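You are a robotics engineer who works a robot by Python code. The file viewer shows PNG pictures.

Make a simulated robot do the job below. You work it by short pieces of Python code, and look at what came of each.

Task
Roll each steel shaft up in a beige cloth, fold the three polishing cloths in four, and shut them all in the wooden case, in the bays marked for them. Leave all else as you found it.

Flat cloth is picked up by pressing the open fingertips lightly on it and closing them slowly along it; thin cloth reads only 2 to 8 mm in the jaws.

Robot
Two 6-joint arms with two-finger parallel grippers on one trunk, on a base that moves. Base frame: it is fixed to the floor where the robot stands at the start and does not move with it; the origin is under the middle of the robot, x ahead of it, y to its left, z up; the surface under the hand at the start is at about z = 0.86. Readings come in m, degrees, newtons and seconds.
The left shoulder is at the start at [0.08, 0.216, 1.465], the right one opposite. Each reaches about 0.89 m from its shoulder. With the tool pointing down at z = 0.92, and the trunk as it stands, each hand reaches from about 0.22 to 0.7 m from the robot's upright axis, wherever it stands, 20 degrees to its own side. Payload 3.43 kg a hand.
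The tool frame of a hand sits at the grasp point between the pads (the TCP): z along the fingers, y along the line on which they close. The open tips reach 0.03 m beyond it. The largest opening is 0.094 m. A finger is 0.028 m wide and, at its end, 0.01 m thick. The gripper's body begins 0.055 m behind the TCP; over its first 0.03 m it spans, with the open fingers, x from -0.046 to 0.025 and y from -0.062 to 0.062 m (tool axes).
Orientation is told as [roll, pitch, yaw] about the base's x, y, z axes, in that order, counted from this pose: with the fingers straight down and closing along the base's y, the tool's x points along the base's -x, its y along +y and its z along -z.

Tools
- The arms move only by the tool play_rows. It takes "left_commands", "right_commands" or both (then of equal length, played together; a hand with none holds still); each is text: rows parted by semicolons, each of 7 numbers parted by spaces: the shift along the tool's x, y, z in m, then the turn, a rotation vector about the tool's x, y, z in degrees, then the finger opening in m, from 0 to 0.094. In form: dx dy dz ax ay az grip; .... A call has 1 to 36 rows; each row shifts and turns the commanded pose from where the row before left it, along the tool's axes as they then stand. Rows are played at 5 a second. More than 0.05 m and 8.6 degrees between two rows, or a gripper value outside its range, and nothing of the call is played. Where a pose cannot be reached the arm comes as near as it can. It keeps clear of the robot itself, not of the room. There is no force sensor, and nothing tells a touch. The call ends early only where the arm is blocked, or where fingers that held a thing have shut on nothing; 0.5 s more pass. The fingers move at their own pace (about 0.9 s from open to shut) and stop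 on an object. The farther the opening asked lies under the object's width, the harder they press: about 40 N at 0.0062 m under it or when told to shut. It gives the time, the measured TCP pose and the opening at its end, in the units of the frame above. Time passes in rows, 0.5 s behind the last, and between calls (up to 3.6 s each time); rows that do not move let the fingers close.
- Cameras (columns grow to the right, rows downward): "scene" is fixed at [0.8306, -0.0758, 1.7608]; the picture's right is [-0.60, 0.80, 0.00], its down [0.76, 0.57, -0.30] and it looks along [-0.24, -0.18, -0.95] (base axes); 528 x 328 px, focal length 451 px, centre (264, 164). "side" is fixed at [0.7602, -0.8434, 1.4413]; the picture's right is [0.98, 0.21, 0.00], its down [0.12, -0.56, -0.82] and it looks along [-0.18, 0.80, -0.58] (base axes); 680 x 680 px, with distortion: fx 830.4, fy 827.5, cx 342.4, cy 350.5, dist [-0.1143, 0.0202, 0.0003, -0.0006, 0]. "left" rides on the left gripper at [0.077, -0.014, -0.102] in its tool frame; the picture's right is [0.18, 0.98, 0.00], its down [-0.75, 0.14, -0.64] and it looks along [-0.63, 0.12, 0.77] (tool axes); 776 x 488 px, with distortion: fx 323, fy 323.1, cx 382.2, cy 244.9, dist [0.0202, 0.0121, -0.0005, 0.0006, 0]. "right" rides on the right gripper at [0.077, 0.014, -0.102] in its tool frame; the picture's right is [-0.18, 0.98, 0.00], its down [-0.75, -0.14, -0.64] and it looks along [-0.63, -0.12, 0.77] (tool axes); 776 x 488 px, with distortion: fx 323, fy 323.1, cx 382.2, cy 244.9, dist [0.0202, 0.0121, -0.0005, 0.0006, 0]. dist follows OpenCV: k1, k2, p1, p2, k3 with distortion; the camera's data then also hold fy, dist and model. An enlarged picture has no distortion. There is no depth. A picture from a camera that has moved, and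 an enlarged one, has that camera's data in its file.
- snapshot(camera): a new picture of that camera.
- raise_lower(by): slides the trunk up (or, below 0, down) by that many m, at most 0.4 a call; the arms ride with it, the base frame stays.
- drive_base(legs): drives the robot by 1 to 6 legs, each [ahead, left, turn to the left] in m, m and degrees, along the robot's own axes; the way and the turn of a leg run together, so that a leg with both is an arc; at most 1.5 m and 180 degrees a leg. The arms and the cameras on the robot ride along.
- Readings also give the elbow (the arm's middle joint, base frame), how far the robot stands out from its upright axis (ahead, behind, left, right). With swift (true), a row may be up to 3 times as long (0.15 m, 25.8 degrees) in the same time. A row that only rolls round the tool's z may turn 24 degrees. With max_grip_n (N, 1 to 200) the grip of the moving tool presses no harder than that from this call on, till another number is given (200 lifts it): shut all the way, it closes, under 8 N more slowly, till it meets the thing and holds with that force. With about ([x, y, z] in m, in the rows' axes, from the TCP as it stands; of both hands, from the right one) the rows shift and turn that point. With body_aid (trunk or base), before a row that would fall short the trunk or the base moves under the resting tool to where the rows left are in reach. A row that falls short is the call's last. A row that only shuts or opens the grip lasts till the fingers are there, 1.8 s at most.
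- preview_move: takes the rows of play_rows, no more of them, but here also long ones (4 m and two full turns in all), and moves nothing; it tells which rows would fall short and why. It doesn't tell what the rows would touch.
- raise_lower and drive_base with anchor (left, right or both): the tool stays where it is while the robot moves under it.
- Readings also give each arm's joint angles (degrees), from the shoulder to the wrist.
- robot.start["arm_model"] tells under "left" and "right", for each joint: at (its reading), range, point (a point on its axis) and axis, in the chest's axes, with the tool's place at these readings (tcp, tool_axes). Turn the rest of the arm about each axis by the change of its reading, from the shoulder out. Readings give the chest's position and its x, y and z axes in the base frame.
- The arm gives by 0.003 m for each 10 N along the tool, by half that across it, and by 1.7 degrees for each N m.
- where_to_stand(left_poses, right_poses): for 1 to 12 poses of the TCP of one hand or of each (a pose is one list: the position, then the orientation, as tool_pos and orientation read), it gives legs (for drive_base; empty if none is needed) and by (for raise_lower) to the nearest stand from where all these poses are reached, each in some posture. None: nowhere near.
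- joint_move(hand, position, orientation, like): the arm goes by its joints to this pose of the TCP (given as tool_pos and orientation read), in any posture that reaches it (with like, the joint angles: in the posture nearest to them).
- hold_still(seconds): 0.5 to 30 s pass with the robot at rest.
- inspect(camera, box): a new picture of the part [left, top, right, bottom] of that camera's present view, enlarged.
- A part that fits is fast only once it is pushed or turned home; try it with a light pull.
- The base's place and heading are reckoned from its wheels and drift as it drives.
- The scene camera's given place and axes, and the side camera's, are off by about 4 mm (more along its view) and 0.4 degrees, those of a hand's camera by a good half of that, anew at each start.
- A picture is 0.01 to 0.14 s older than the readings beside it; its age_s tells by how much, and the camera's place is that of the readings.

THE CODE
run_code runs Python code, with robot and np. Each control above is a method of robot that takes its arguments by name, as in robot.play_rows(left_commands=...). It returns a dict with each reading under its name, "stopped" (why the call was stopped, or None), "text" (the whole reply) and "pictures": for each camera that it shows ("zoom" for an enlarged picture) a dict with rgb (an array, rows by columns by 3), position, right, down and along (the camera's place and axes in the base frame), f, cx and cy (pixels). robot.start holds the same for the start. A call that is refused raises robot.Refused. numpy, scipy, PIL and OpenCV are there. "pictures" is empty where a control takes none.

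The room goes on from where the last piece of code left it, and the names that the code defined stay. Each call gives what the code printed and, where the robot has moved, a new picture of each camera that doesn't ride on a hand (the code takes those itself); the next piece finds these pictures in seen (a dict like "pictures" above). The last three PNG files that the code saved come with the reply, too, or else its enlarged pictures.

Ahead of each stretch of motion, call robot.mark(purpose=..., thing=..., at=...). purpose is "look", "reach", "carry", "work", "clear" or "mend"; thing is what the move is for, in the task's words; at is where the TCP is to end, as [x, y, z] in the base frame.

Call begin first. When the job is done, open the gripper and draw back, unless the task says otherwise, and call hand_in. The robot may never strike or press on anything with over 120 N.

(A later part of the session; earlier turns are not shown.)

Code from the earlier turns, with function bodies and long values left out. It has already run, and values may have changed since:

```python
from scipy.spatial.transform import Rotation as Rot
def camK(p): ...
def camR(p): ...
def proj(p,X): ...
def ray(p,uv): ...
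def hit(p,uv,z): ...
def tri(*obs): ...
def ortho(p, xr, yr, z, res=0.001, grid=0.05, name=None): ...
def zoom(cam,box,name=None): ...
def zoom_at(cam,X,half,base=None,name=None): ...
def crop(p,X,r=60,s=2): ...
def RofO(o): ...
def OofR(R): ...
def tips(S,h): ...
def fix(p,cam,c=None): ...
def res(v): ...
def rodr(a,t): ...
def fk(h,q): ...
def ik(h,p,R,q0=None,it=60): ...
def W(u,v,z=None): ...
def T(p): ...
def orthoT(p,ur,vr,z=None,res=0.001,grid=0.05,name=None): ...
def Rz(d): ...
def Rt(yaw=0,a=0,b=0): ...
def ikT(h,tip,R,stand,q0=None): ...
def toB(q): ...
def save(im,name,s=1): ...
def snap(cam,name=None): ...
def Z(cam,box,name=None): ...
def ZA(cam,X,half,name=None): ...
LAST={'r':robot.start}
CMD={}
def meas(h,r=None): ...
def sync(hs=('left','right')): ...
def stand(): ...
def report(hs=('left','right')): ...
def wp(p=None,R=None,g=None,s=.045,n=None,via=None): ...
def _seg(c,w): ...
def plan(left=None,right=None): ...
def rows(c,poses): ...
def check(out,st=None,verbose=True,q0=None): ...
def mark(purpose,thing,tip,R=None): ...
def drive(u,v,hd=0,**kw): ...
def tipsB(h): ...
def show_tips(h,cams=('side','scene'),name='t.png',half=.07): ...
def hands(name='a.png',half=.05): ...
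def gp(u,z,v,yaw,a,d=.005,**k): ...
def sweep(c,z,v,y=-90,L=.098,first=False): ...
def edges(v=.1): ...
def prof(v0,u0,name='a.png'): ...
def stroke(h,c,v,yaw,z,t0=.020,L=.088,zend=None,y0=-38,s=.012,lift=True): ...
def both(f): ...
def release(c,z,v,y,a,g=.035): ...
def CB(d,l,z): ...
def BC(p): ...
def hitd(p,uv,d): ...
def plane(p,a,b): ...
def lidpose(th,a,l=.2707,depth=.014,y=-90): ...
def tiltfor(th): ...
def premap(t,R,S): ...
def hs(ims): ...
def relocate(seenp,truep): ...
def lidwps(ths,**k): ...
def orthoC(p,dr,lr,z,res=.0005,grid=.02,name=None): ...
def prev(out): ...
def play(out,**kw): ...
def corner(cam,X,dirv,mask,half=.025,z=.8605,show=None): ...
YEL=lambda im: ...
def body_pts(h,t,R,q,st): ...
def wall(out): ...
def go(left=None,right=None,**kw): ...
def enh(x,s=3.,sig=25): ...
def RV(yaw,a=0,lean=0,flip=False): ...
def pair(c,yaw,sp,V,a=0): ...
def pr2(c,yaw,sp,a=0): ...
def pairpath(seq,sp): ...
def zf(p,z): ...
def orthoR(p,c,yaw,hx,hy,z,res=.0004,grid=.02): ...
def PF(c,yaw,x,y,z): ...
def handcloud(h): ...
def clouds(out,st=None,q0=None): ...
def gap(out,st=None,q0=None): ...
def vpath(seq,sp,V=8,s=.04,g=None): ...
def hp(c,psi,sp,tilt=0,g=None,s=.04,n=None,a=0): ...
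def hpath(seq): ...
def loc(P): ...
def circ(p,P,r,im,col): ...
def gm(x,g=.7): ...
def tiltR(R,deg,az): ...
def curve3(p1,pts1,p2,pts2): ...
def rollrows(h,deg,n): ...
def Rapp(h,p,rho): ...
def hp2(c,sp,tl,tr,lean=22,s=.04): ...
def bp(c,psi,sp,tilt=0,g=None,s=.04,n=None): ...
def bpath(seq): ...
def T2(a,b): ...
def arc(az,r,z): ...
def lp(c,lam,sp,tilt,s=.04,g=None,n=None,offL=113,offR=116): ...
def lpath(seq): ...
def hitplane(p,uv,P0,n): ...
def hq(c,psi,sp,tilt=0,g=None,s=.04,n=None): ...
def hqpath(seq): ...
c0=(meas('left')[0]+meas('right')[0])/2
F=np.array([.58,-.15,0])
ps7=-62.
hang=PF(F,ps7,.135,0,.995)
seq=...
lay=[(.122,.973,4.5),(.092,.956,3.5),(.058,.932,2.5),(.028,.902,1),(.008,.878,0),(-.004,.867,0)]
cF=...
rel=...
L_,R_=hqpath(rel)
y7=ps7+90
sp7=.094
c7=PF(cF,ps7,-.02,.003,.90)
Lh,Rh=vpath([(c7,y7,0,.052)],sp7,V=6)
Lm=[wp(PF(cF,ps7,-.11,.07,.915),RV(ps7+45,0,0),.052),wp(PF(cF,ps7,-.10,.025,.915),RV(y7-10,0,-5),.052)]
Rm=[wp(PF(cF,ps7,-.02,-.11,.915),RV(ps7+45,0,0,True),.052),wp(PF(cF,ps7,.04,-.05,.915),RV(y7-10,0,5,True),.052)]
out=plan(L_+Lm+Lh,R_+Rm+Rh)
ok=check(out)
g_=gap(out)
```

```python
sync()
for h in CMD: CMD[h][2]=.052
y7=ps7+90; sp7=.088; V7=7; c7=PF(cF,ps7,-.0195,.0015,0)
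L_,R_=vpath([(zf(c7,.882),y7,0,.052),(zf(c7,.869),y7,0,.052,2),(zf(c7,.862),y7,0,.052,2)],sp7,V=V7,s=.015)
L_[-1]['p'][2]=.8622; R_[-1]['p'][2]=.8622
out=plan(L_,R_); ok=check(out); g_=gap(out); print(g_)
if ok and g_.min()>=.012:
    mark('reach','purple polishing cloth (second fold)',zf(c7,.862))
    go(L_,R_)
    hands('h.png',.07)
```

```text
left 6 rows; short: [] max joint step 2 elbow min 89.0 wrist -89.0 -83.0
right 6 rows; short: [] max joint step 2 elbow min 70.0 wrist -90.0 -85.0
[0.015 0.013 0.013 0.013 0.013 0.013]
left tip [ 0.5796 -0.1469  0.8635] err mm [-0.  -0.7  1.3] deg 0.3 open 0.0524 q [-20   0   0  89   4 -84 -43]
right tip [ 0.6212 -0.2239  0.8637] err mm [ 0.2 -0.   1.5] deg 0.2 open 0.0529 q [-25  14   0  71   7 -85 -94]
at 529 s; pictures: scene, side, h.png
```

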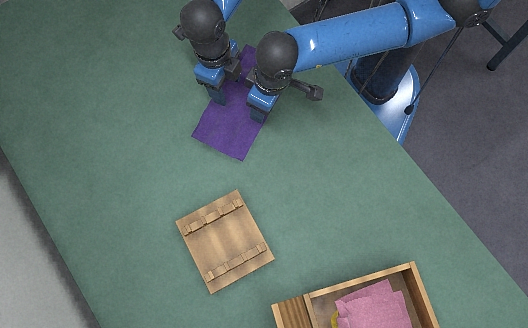

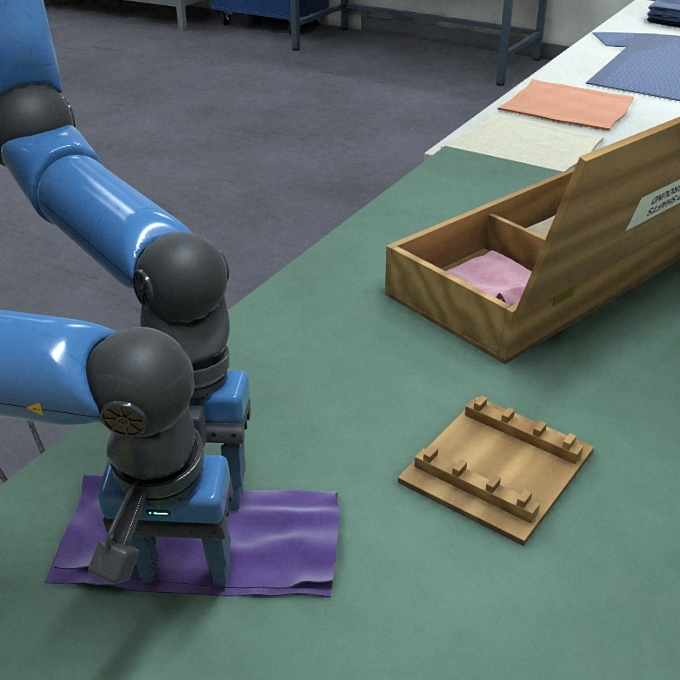

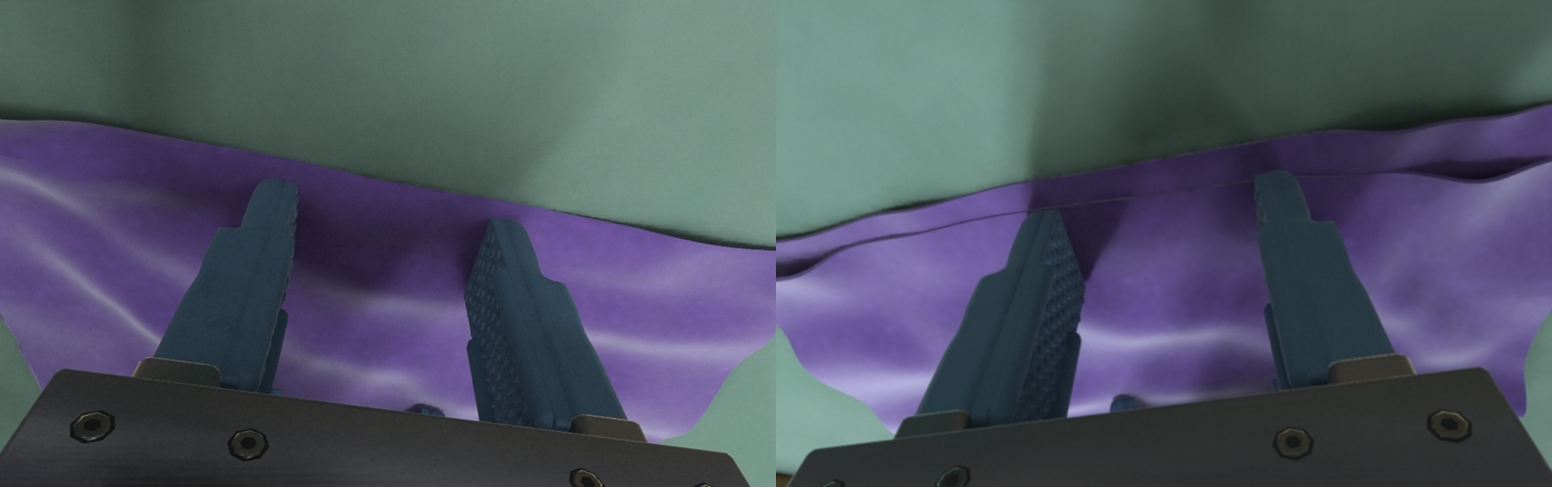

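```python
go([wp(g=0.,n=9),wp(n=2)],[wp(g=0.,n=9),wp(n=2)])
hands('h.png',.07)
pl=snap('left'); pr=snap('right'); sd=ZA('side',zf(cF,.865),.17); sc=ZA('scene',zf(cF,.865),.17)
ims=[gm(orthoR(x,cF,ps7,.10,.16,.863,res=.0005)) for x in (sd,sc,pl,pr)]
save(np.vstack([np.hstack(ims[:2]),np.hstack(ims[2:])]),'o.png',1.1)
```

```text
left tip [ 0.5792 -0.147   0.8635] err mm [-0.5 -0.8  1.3] deg 0.3 open 0.0084 q [-20   0   0  89   4 -84 -42]
right tip [ 0.6209 -0.224   0.8638] err mm [-0.1 -0.1  1.6] deg 0.2 open 0.0085 q [-25  14   0  70   7 -85 -94]
at 534 s; pictures: scene, side, h.png, o.png
```

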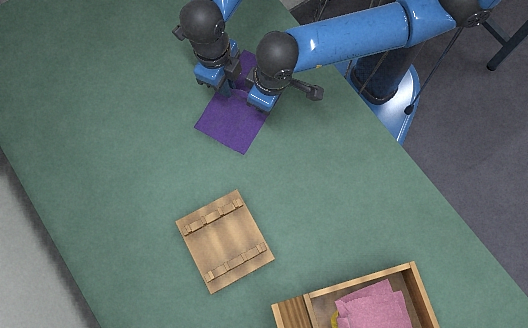

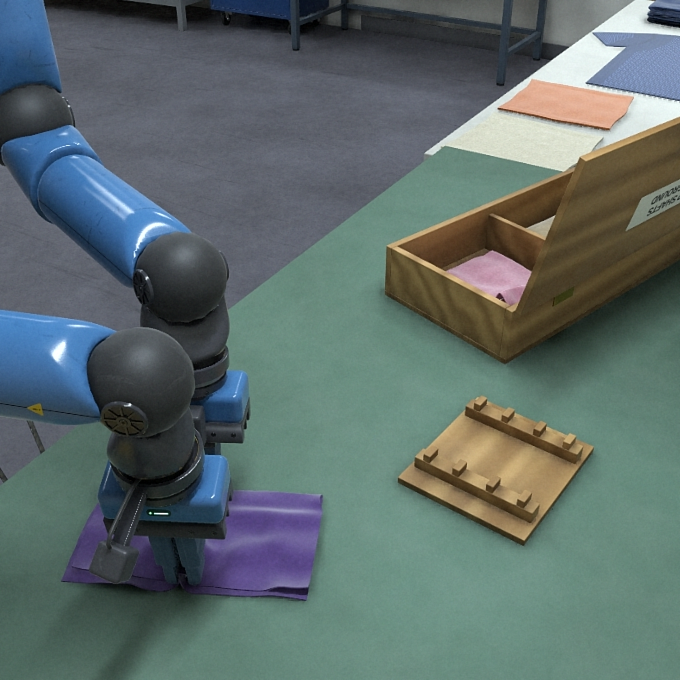

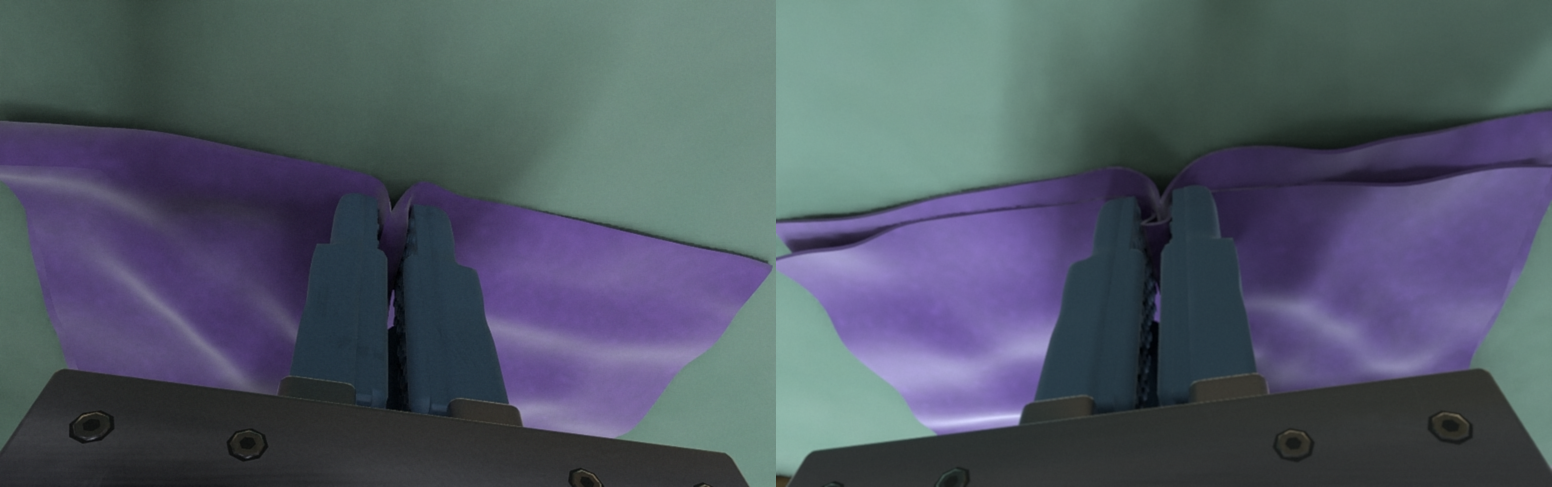

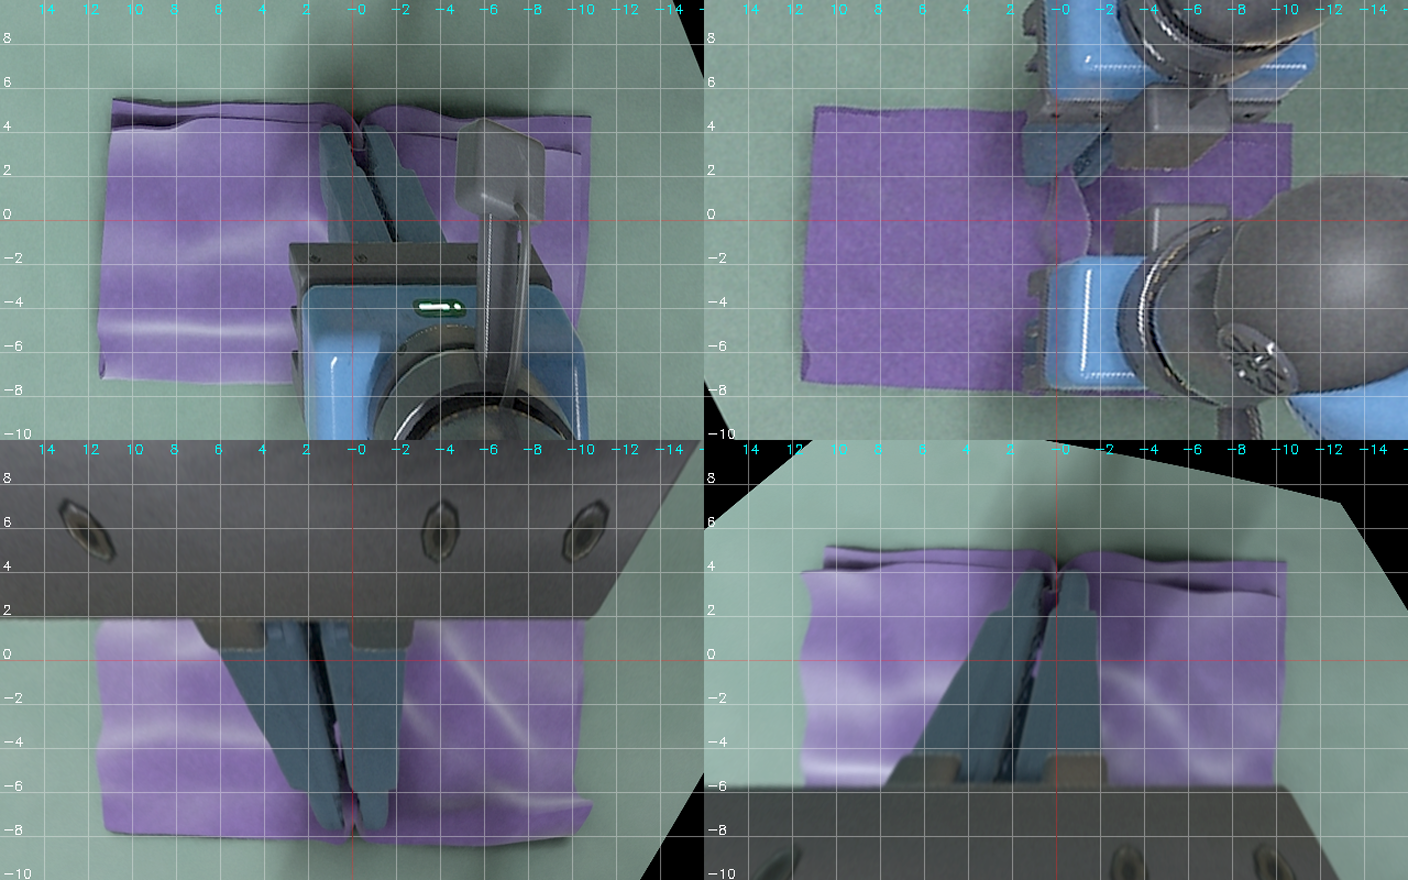

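```python
s_=stand(); carry=np.array([s_[0]+.32,s_[1]+.095,1.0])
seq=[(zf(c7,.89),y7,0),(zf(c7,.975)+[-.008,.002,0],y7-3,2),(zf(.5*c7+.5*carry,.998),5,6),(carry,-19,9)]
L_,R_=vpath(seq,sp7,V=V7,s=.025)
out=plan(L_,R_); ok=check(out); g_=gap(out); print(g_)
if ok and g_.min()>=.011:
    mark('work','purple polishing cloth (second fold)',carry)
    go(L_,R_)
    hands('h.png',.12)
    p=ZA('side',carry+[0,0,-.06],.11); save(gm(p['rgb']),'z.png',1)
```

```text
left 14 rows; short: [] max joint step 8 elbow min 91.0 wrist -105.0 -86.0
right 14 rows; short: [] max joint step 10 elbow min 73.0 wrist -104.0 -88.0
[0.013 0.013 0.013 0.013 0.013 0.013 0.012 0.012 0.012 0.013 0.012 0.011
 0.012 0.013]
left tip [ 0.4896 -0.0844  1.0006] err mm [-0.8 -0.7  0.6] deg 0.1 open 0.0078 q [ -10  -18    0  130    8 -103  -97]
right tip [ 0.4616 -0.1672  1.0001] err mm [-0.1 -0.2  0.1] deg 0.3 open 0.0083 q [ -54   -5    0  118   -7 -104  -19]
at 538 s; pictures: scene, side, h.png, z.png
```

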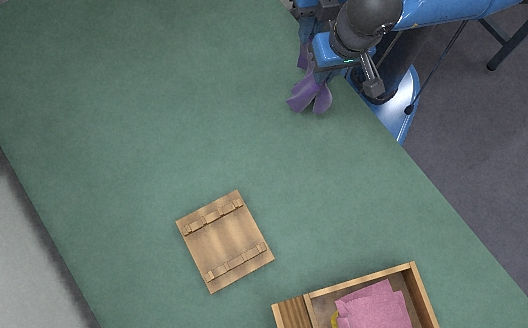

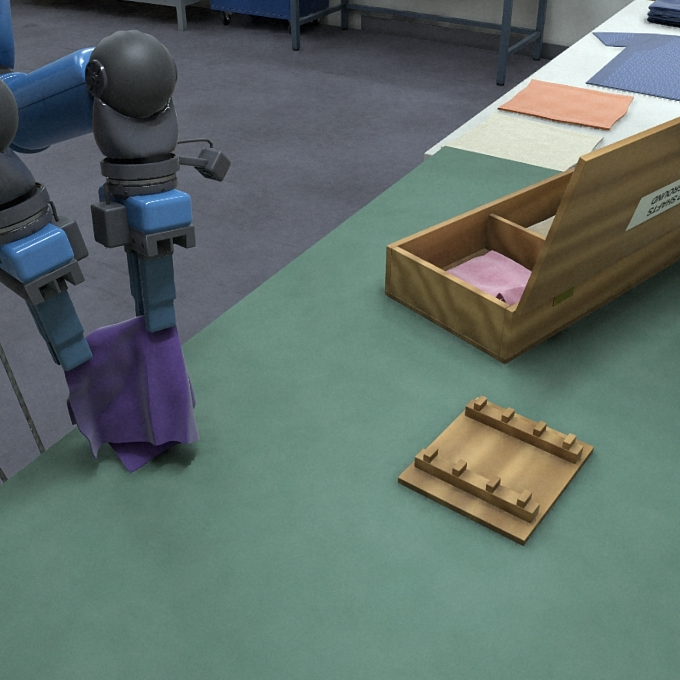

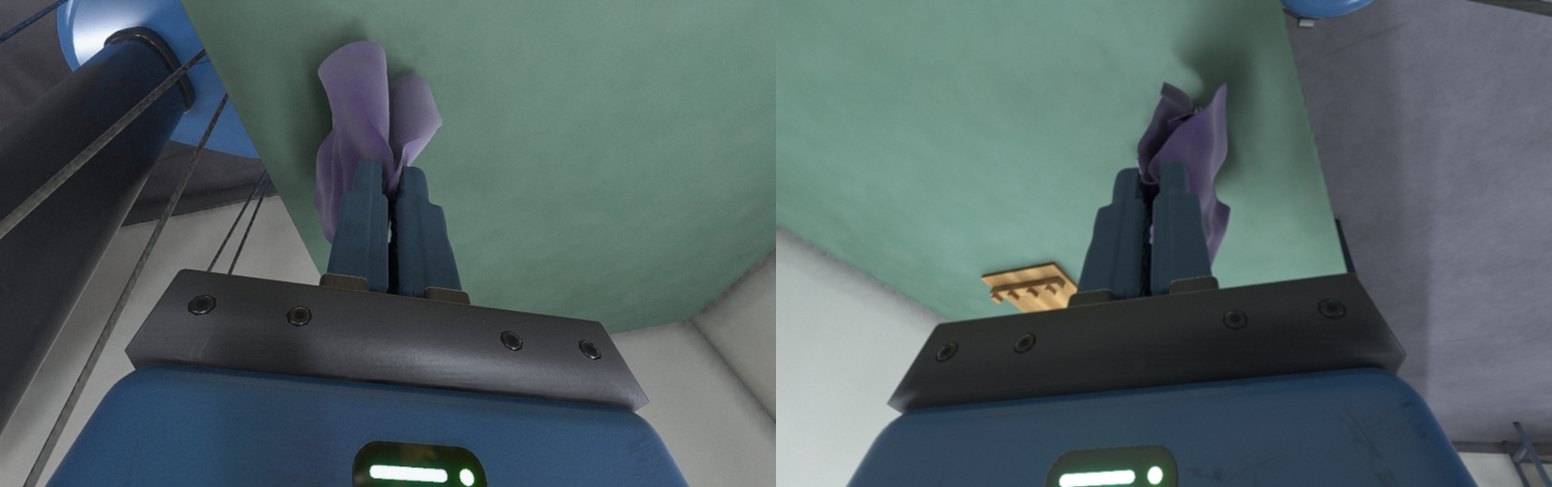

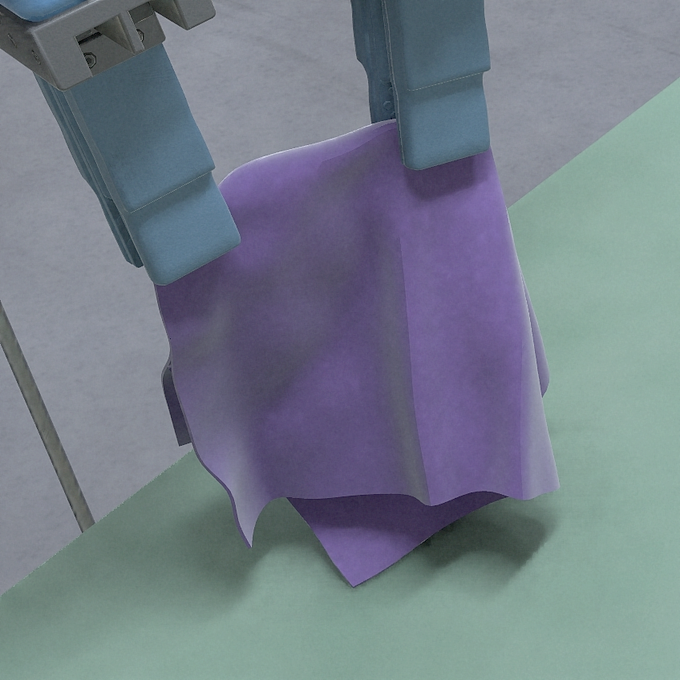

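```python
X=carry+[0,-.02,-.10]
ps_={c:ZA(c,X,.08) for c in('side','scene','right','left')}
ims=[]
for c in('side','scene','right','left'):
    im=gm(ps_[c]['rgb']); print(c,im.shape); ims.append(im)
save(ims[0],'a.png',1); save(ims[1],'b.png',2); save(np.hstack(ims[2:]),'c.png',1)
```

```text
side (680, 680, 3)
scene (328, 528, 3)
right (487, 776, 3)
left (487, 776, 3)
at 538 s; pictures: a.png, b.png, c.png
```

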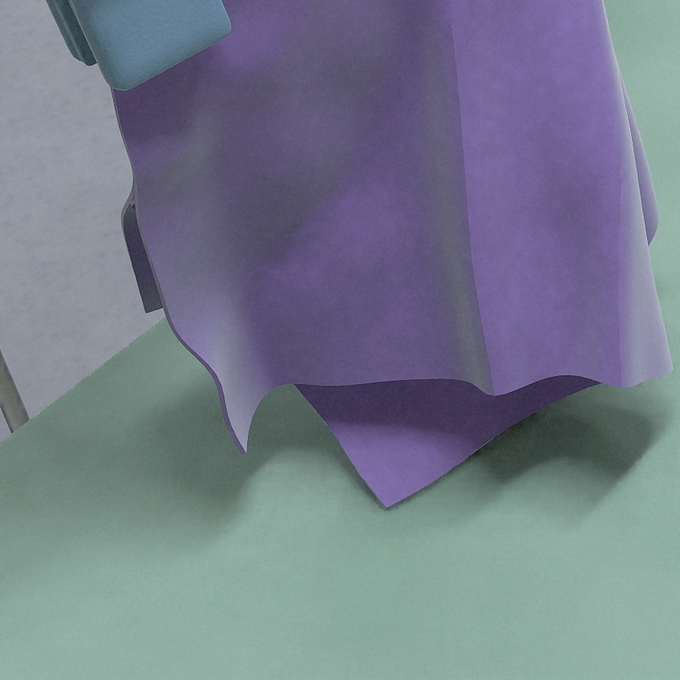

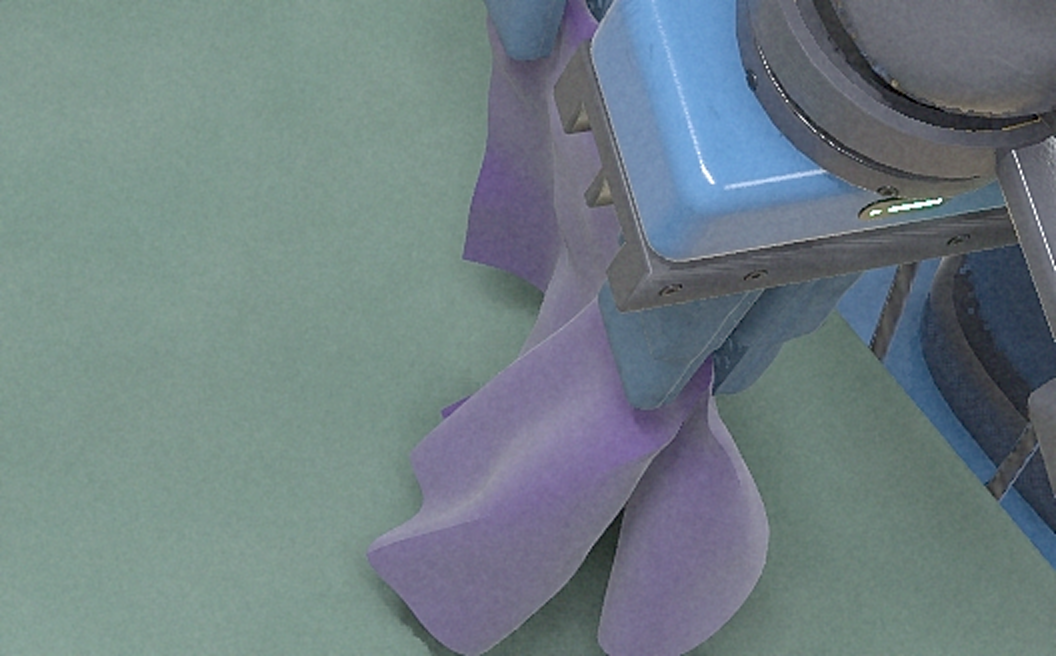

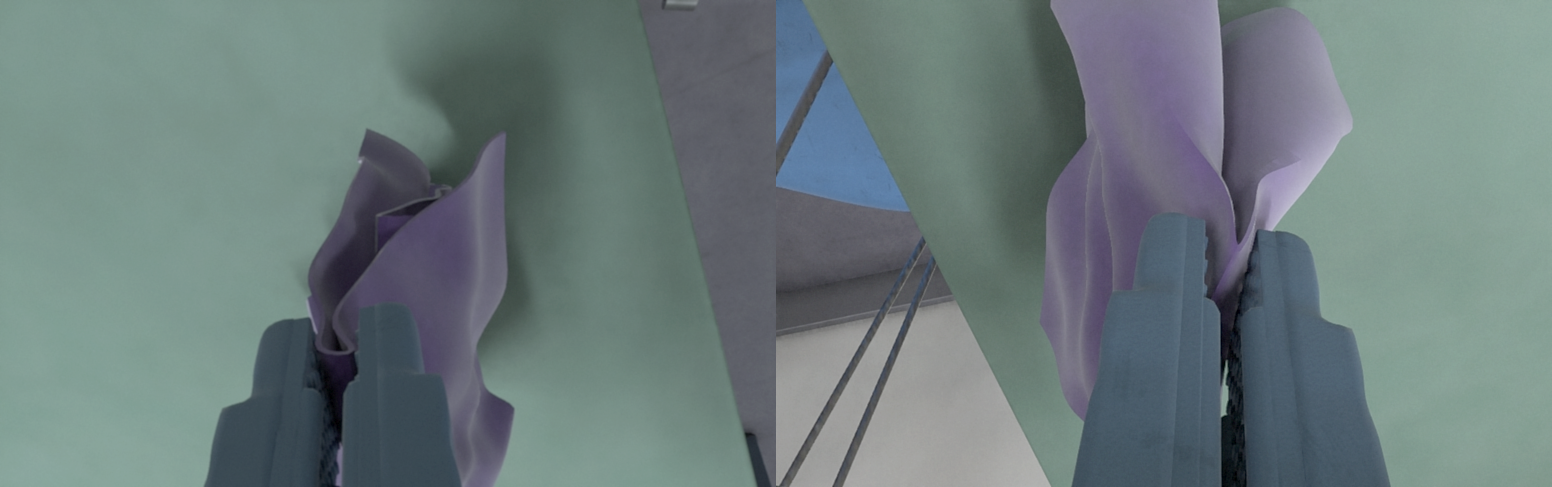

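```python
def rel(X): return (Rz(19)@(X-carry)).round(3)
A=tri((ps_['side'],(387,508)),(ps_['scene'],(443/2,413/2))); print('inner',A,rel(A[0]))
A=tri((ps_['side'],(245,454)),(ps_['scene'],(464/2,259/2)),(ps_['right'],(367,129))); print('outer far',A,rel(A[0]))
A=tri((ps_['side'],(147,312)),(ps_['right'],(504,132))); print('outer near',A,rel(A[0]))
A=tri((ps_['side'],(670,372)),(ps_['scene'],(470/2,655/2))); print('crease far',A,rel(A[0]))
```

```text
inner (array([ 0.4911, -0.1557,  0.8589]), [1.8, 0.9]) [ 0.024 -0.024 -0.141]
outer far (array([ 0.4704, -0.1768,  0.8849]), [3.1, 1.6, 4.2]) [ 0.011 -0.05  -0.115]
outer near (array([ 0.4299, -0.164 ,  0.903 ]), [4.0, 3.8]) [-0.031 -0.052 -0.097]
crease far (array([ 0.5305, -0.0926,  0.8733]), [0.4, 0.2]) [ 0.041  0.049 -0.127]
at 538 s; pictures: none, as the robot has not moved
```

```python
def dpose(c,psi,phi,lL,lR,p,sp=.087,g=None,s=.025,n=None):
    "c: centre of the tips; fold line rises to the left by phi; hands rolled by lL,lR (fingers toward +left), pitched forward by p"
    c=np.array(c,float); e=Rz(psi)@np.array([0,np.cos(np.radians(phi)),np.sin(np.radians(phi))])
    def RR(l,fl): return Rz(psi)@Rot.from_euler('x',l,degrees=True).as_matrix()@Rot.from_euler('y',-p,degrees=True).as_matrix()@Rt(90 if fl else -90)
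    return wp(c+e*sp/2,RR(lL,False),g,s=s,n=n),wp(c-e*sp/2,RR(lR,True),g,s=s,n=n)
def dpath(seq):
    z=[dpose(*q) for q in seq]; return [a for a,b in z],[b for a,b in z]
print(dpose(carry,-19,0,-7,7,9)[0]['R'].round(2),CMD['left'][1].round(2))
for psi in (0,13,26):
  for lL,lR in ((0,20),(10,28),(20,36),(30,45)):
    for p_ in (20,30):
        L_,R_=dpath([((.49,-.12,1.03),psi,45,lL,lR,p_)]); out=plan(L_,R_)
        qs={}
        for h in out:
            q=np.array(LAST['r'][h+'_joint angles'],float)
            for t,R,g in out[h]: q,e=ikT(h,t,R,stand(),q)
            qs[h]=(round(q[5]),round(q[6]),round(float(e),3))
        print(psi,lL,lR,p_,qs,gap(out)[-1])
```

```text
[[ 0.32  0.94  0.11]
 [ 0.94 -0.3  -0.16]
 [-0.12  0.16 -0.98]] [[ 0.34  0.93  0.11]
 [ 0.93 -0.32 -0.17]
 [-0.12  0.16 -0.98]]
0 0 20 20 {'left': (-102, -67, 0.0), 'right': (-80, -36, 0.0)} 0.012
0 0 20 30 {'left': (-88, -61, 0.0), 'right': (-73, -26, 0.0)} 0.008
0 10 28 20 {'left': (-108, -65, 0.0), 'right': (-71, -39, 0.0)} 0.013
0 10 28 30 {'left': (-96, -59, 0.0), 'right': (-63, -26, 0.0)} 0.009
0 20 36 20 {'left': (-114, -65, 0.0), 'right': (-63, -43, 0.0)} 0.012
0 20 36 30 {'left': (-104, -59, 0.0), 'right': (-53, -28, 0.0)} 0.009
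0 30 45 20 {'left': (-115, -66, 0.022), 'right': (-54, -51, 0.0)} 0.012
0 30 45 30 {'left': (-110, -61, 0.0), 'right': (-41, -33, 0.0)} 0.01
13 0 20 20 {'left': (-105, -51, 0.0), 'right': (-81, -55, 0.0)} 0.012
13 0 20 30 {'left': (-95, -43, 0.0), 'right': (-69, -47, 0.0)} 0.008
13 10 28 20 {'left': (-114, -51, 0.0), 'right': (-75, -59, 0.0)} 0.013
13 10 28 30 {'left': (-105, -45, 0.0), 'right': (-62, -51, 0.0)} 0.009
13 20 36 20 {'left': (-115, -54, 0.037), 'right': (-70, -64, 0.0)} 0.012
13 20 36 30 {'left': (-113, -49, 0.0), 'right': (-56, -57, 0.0)} 0.009
13 30 45 20 {'left': (-115, -57, 0.073), 'right': (-66, -72, 0.0)} 0.012
13 30 45 30 {'left': (-115, -53, 0.026), 'right': (-50, -67, 0.0)} 0.01
26 0 20 20 {'left': (-110, -36, 0.0), 'right': (-84, -72, 0.0)} 0.012
26 0 20 30 {'left': (-104, -28, 0.0), 'right': (-70, -69, 0.0)} 0.008
26 10 28 20 {'left': (-115, -39, 0.031), 'right': (-81, -76, 0.0)} 0.013
26 10 28 30 {'left': (-114, -33, 0.0), 'right': (-67, -74, 0.0)} 0.009
26 20 36 20 {'left': (-115, -43, 0.082), 'right': (-79, -80, 0.0)} 0.012
26 20 36 30 {'left': (-115, -39, 0.042), 'right': (-65, -79, 0.0)} 0.009
26 30 45 20 {'left': (-115, -47, 0.122), 'right': (-78, -85, 0.0)} 0.012
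26 30 45 30 {'left': (-115, -45, 0.081), 'right': (-64, -86, 0.0)} 0.01
at 538 s; pictures: none, as the robot has not moved
```

```python
seq=[((.481,-.123,1.022),-12,18,4,20,15,.0875),((.49,-.118,1.036),-2,46,23,40,24,.087)]
L_,R_=dpath(seq); out=plan(L_,R_); ok=check(out); g_=gap(out); print(g_)
if ok and g_.min()>=.010:
    mark('mend','purple polishing cloth (let its inner layer swing back)',seq[-1][0])
    go(L_,R_)
    X=np.array(seq[-1][0])+[0,.02,-.06]
    ps_={c:ZA(c,X,.10) for c in('side','scene','right','left')}
    save(gm(ps_['side']['rgb']),'a.png',1); save(gm(ps_['scene']['rgb']),'b.png',1.5); save(np.hstack([gm(ps_[c]['rgb']) for c in('right','left')]),'c.png',1)
```

```text
left 5 rows; short: [] max joint step 10 elbow min 134.0 wrist -111.0 -102.0
right 5 rows; short: [] max joint step 11 elbow min 122.0 wrist -96.0 -54.0
[0.013 0.015 0.012 0.012 0.013]
left tip [ 0.4905 -0.0886  1.0678] err mm [-0.6 -0.8  0.5] deg 0.5 open 0.0078 q [ -47  -17    0  135  -36 -112  -66]
right tip [ 0.4886 -0.1478  1.0046] err mm [-0.3  0.4 -0.1] deg 0.2 open 0.0083 q [-45 -22   0 122   7 -54 -36]
at 541 s; pictures: scene, side, a.png, b.png, c.png
```

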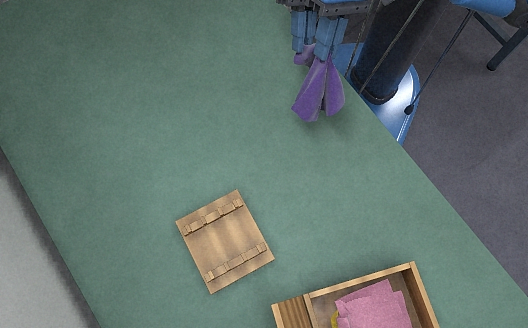

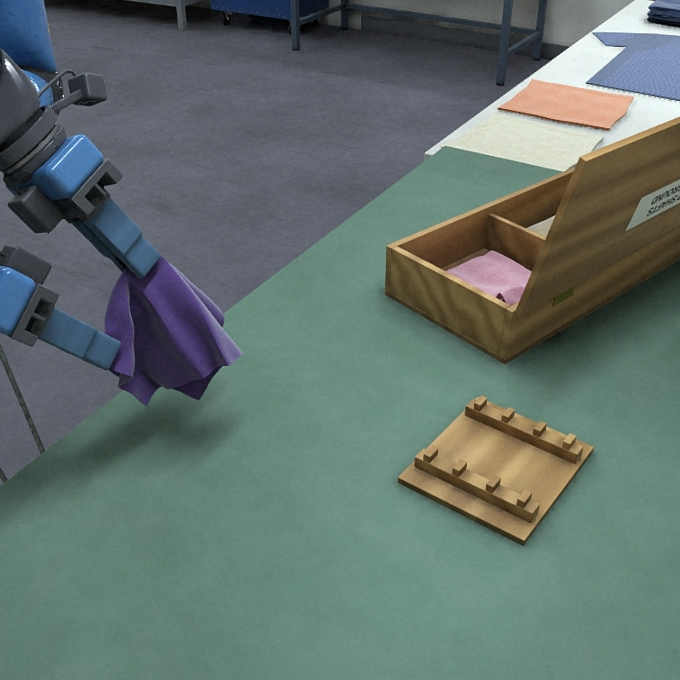

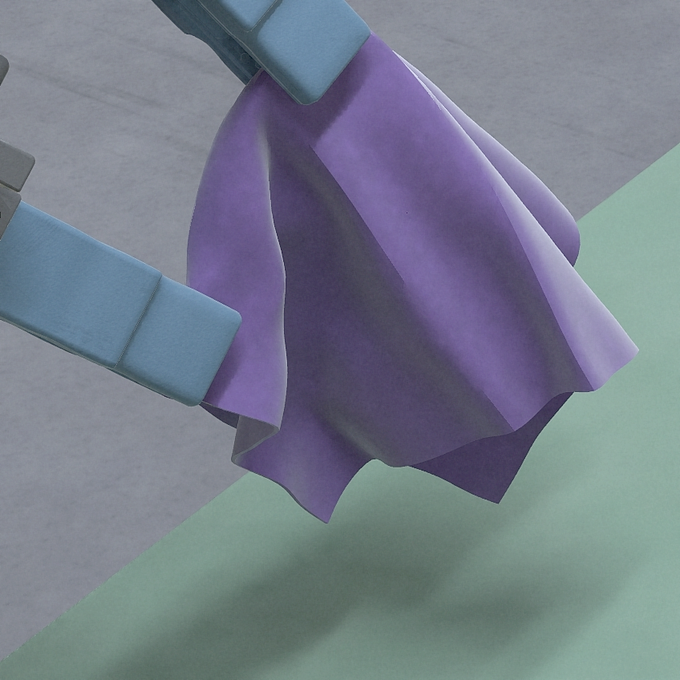

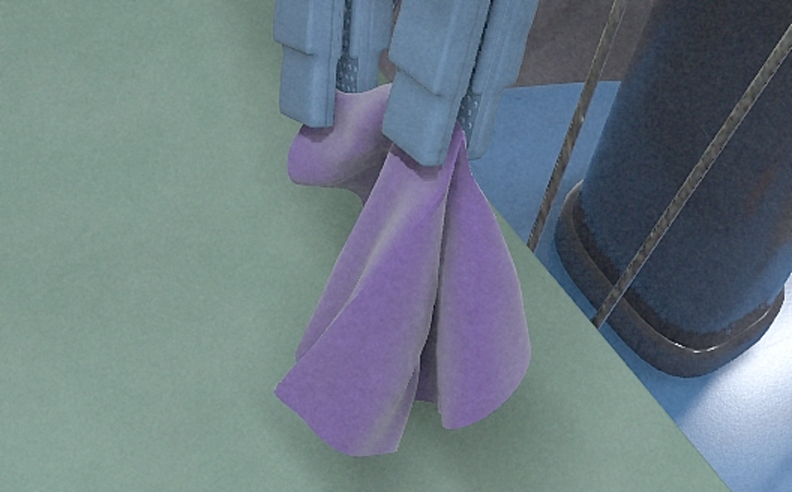

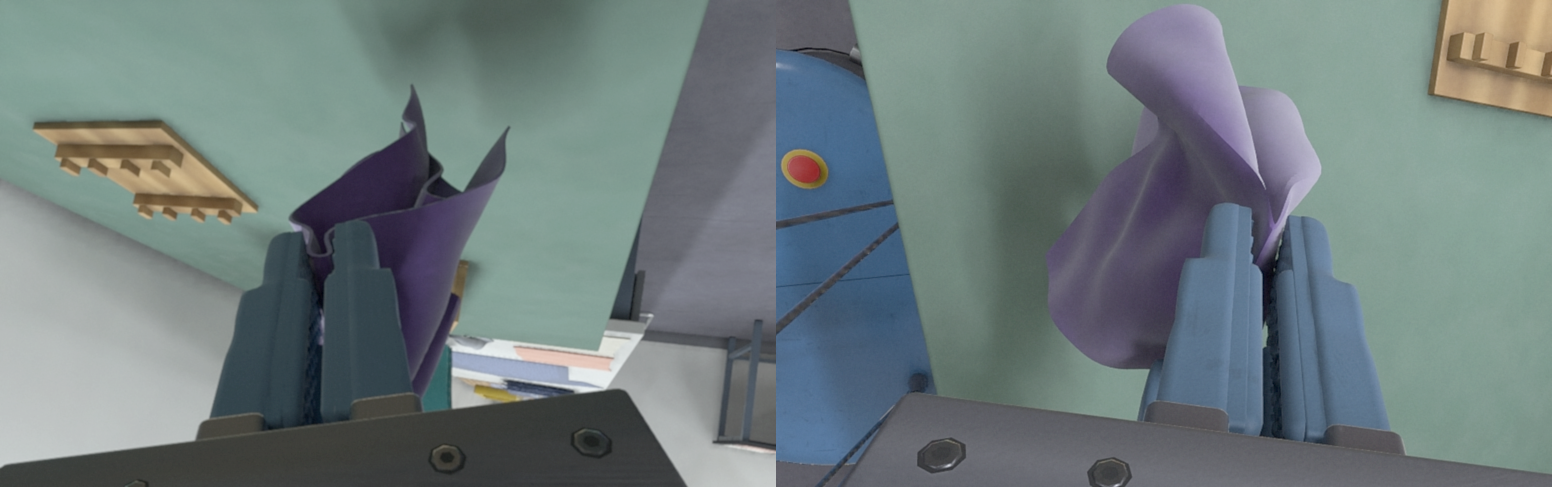

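```python
X=meas('right')[0]+[-.01,.03,-.05]
p=ZA('right',X,.05); im=gm(gm(p['rgb'])); save(im,'a.png',1.6); pz=p
q=ZA('side',X,.06); save(gm(q['rgb']),'b.png',1)
print(meas('right')[1].round(2), meas('left')[1].round(2))
```

```text
[[-0.02 -0.9   0.43]
 [-0.77  0.29  0.57]
 [-0.64 -0.31 -0.7 ]] [[ 0.03  0.91  0.42]
 [ 0.92 -0.19  0.35]
 [ 0.4   0.38 -0.84]]
at 541 s; pictures: a.png, b.png
```

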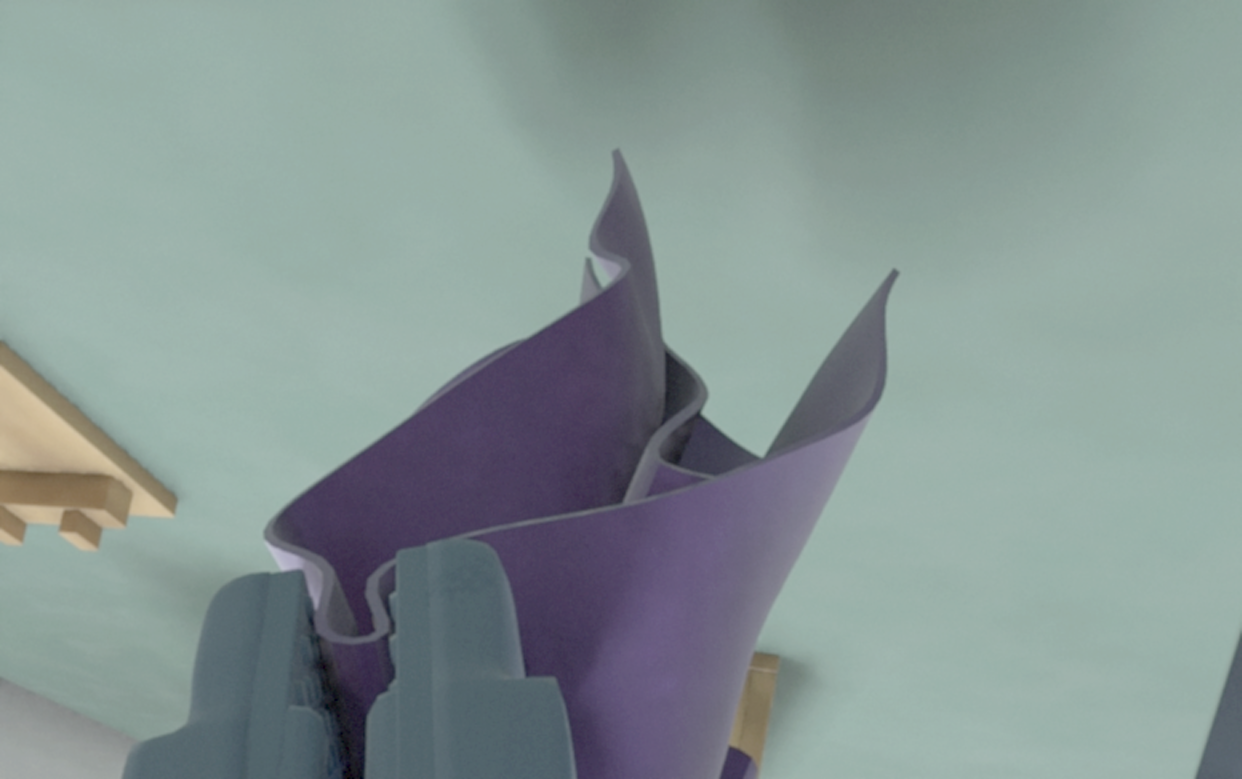

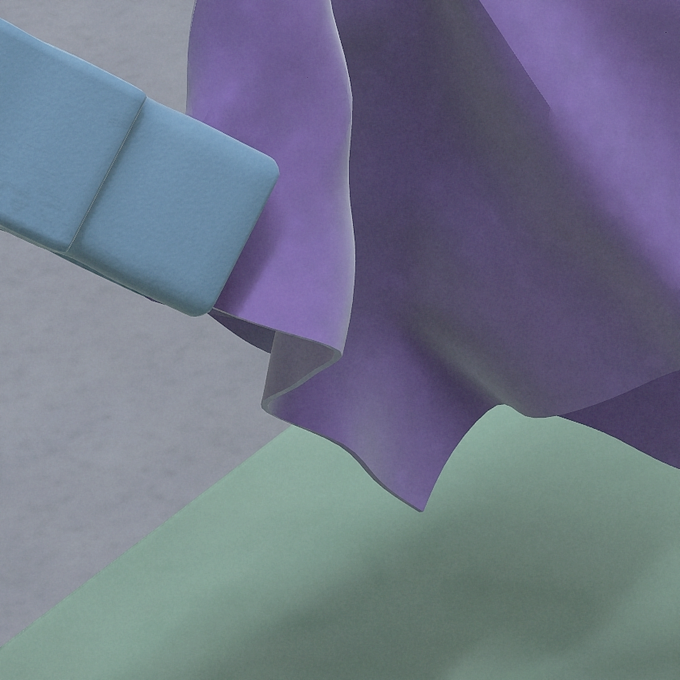

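```python
La,Ra=dpath([((.54,-.125,1.07),-10,22,6,22,23,.0875,0.),((.60,-.125,1.10),-19,2,-6,8,24,.0885,0.)])
pR=Ra[-1]['p']; pL=La[-1]['p']
Lb=[wp(g=.045,n=3),wp(pL+[0,.06,.0],RV(-15,24,0),.05),wp((.60,.06,1.02),RV(-15,13,0),.05)]
Rb=[wp(n=3),wp(pR+[.03,0,.025],RV(-19,25,7,True)),wp((.695,-.186,1.148),RV(-19,25,8,True))]
out=plan(La+Lb,Ra+Rb); ok=check(out); g_=gap(out); print(g_)
if ok and g_.min()>=.010:
    mark('mend','purple polishing cloth (open it out to refold)',(.695,-.186,1.148))
    go(La+Lb,Ra+Rb)
    p=ZA('scene',np.array([.69,-.17,.98]),.14); save(gm(p['rgb']),'z.png',1.6)
    save(gm(orthoR(p,(.70,-.16),0,.14,.14,.89,res=.0005)),'o.png',1)
```

```text
left 14 rows; short: [] max joint step 9 elbow min 119.0 wrist -108.0 -105.0
right 14 rows; short: [] max joint step 11 elbow min 108.0 wrist -111.0 -65.0
[0.012 0.012 0.013 0.011 0.01  0.01  0.01  0.01  0.01  0.029 0.048 0.088
 0.123 0.163]
left tip [0.5986 0.0592 1.0212] err mm [-1.4 -0.8  1.2] deg 0.3 open 0.0498 q [  14   -2    0  119    6 -105 -117]
right tip [ 0.6942 -0.1862  1.1484] err mm [-0.8 -0.2  0.4] deg 0.4 open 0.008 q [ -36   22    0  108  -17 -108  -42]
at 546 s; pictures: scene, side, z.png, o.png
```

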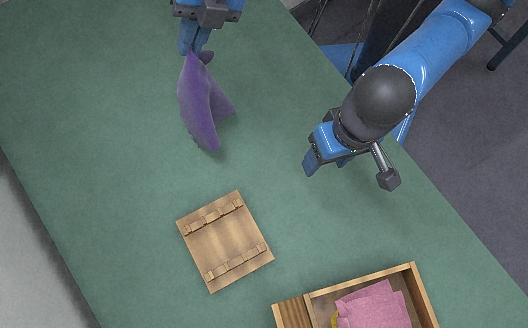

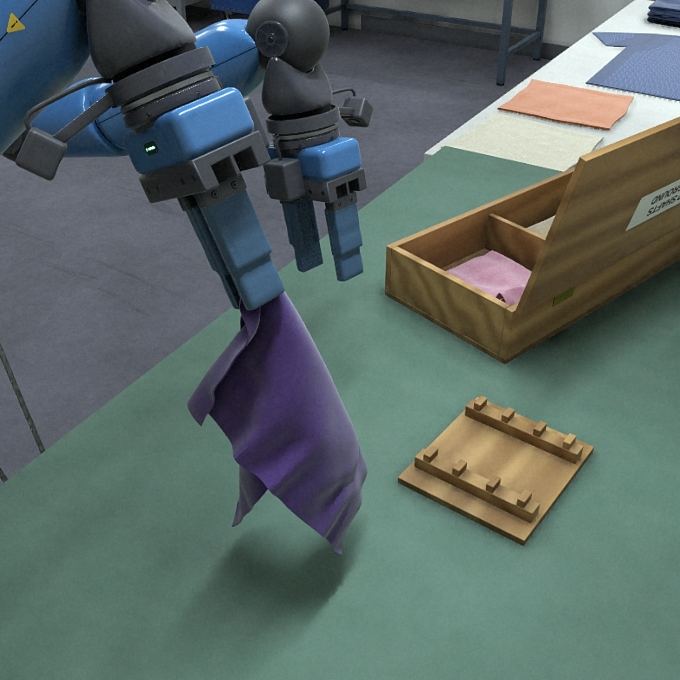

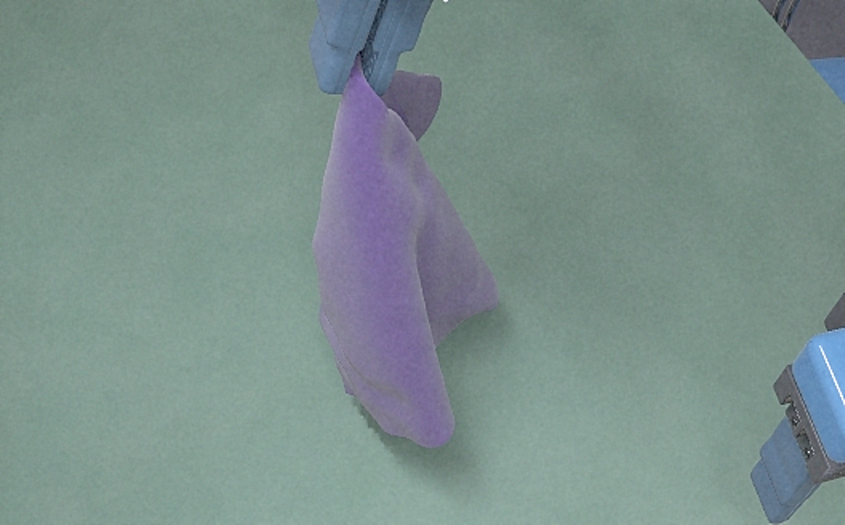

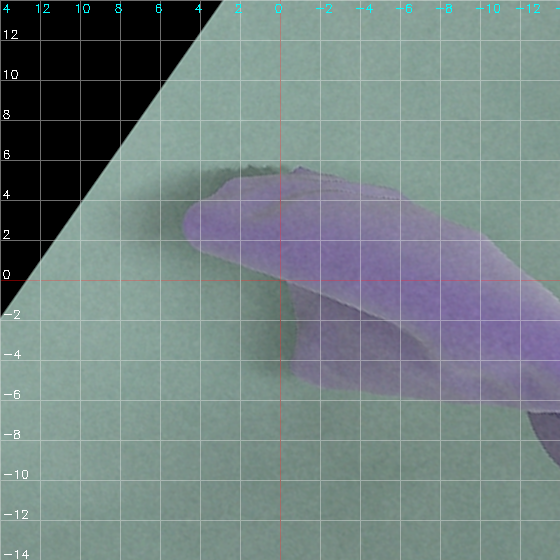

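```python
S0=np.array([.695,-.186,0]); dv=Rz(216)@np.array([1.,0,0])
pth=[(.02,1.115,-20,22,7),(.06,1.075,-24,18,6),(.11,1.025,-31,12,6),(.16,.975,-39,6,5),(.205,.928,-47,2,4),(.24,.89,-52,0,2),(.255,.874,-54,0,0)]
Rw=[wp(zf(S0+dv*x,z),RV(y,a,b,True),s=.028) for i,(x,z,y,a,b) in enumerate(pth)]
out=plan(None,Rw); ok=check(out)
if ok:
    mark('mend','purple polishing cloth (open it out to refold)',Rw[-1]['p'])
    go(None,Rw)
    p=ZA('scene',np.array([.61,-.24,.87]),.19); q=ZA('side',np.array([.61,-.24,.87]),.19)
    save(gm(orthoR(p,(.60,-.24),0,.19,.19,.865,res=.0005)),'o.png',1); save(gm(q['rgb']),'z.png',1.2)
```

```text
right 17 rows; short: [] max joint step 3 elbow min 104.0 wrist -108.0 -90.0
right tip [ 0.4878 -0.3363  0.8734] err mm [-0.9 -0.4 -0.6] deg 0.2 open 0.0064 q [-21 -13   0 104   0 -90 -15]
at 551 s; pictures: scene, side, o.png, z.png
```

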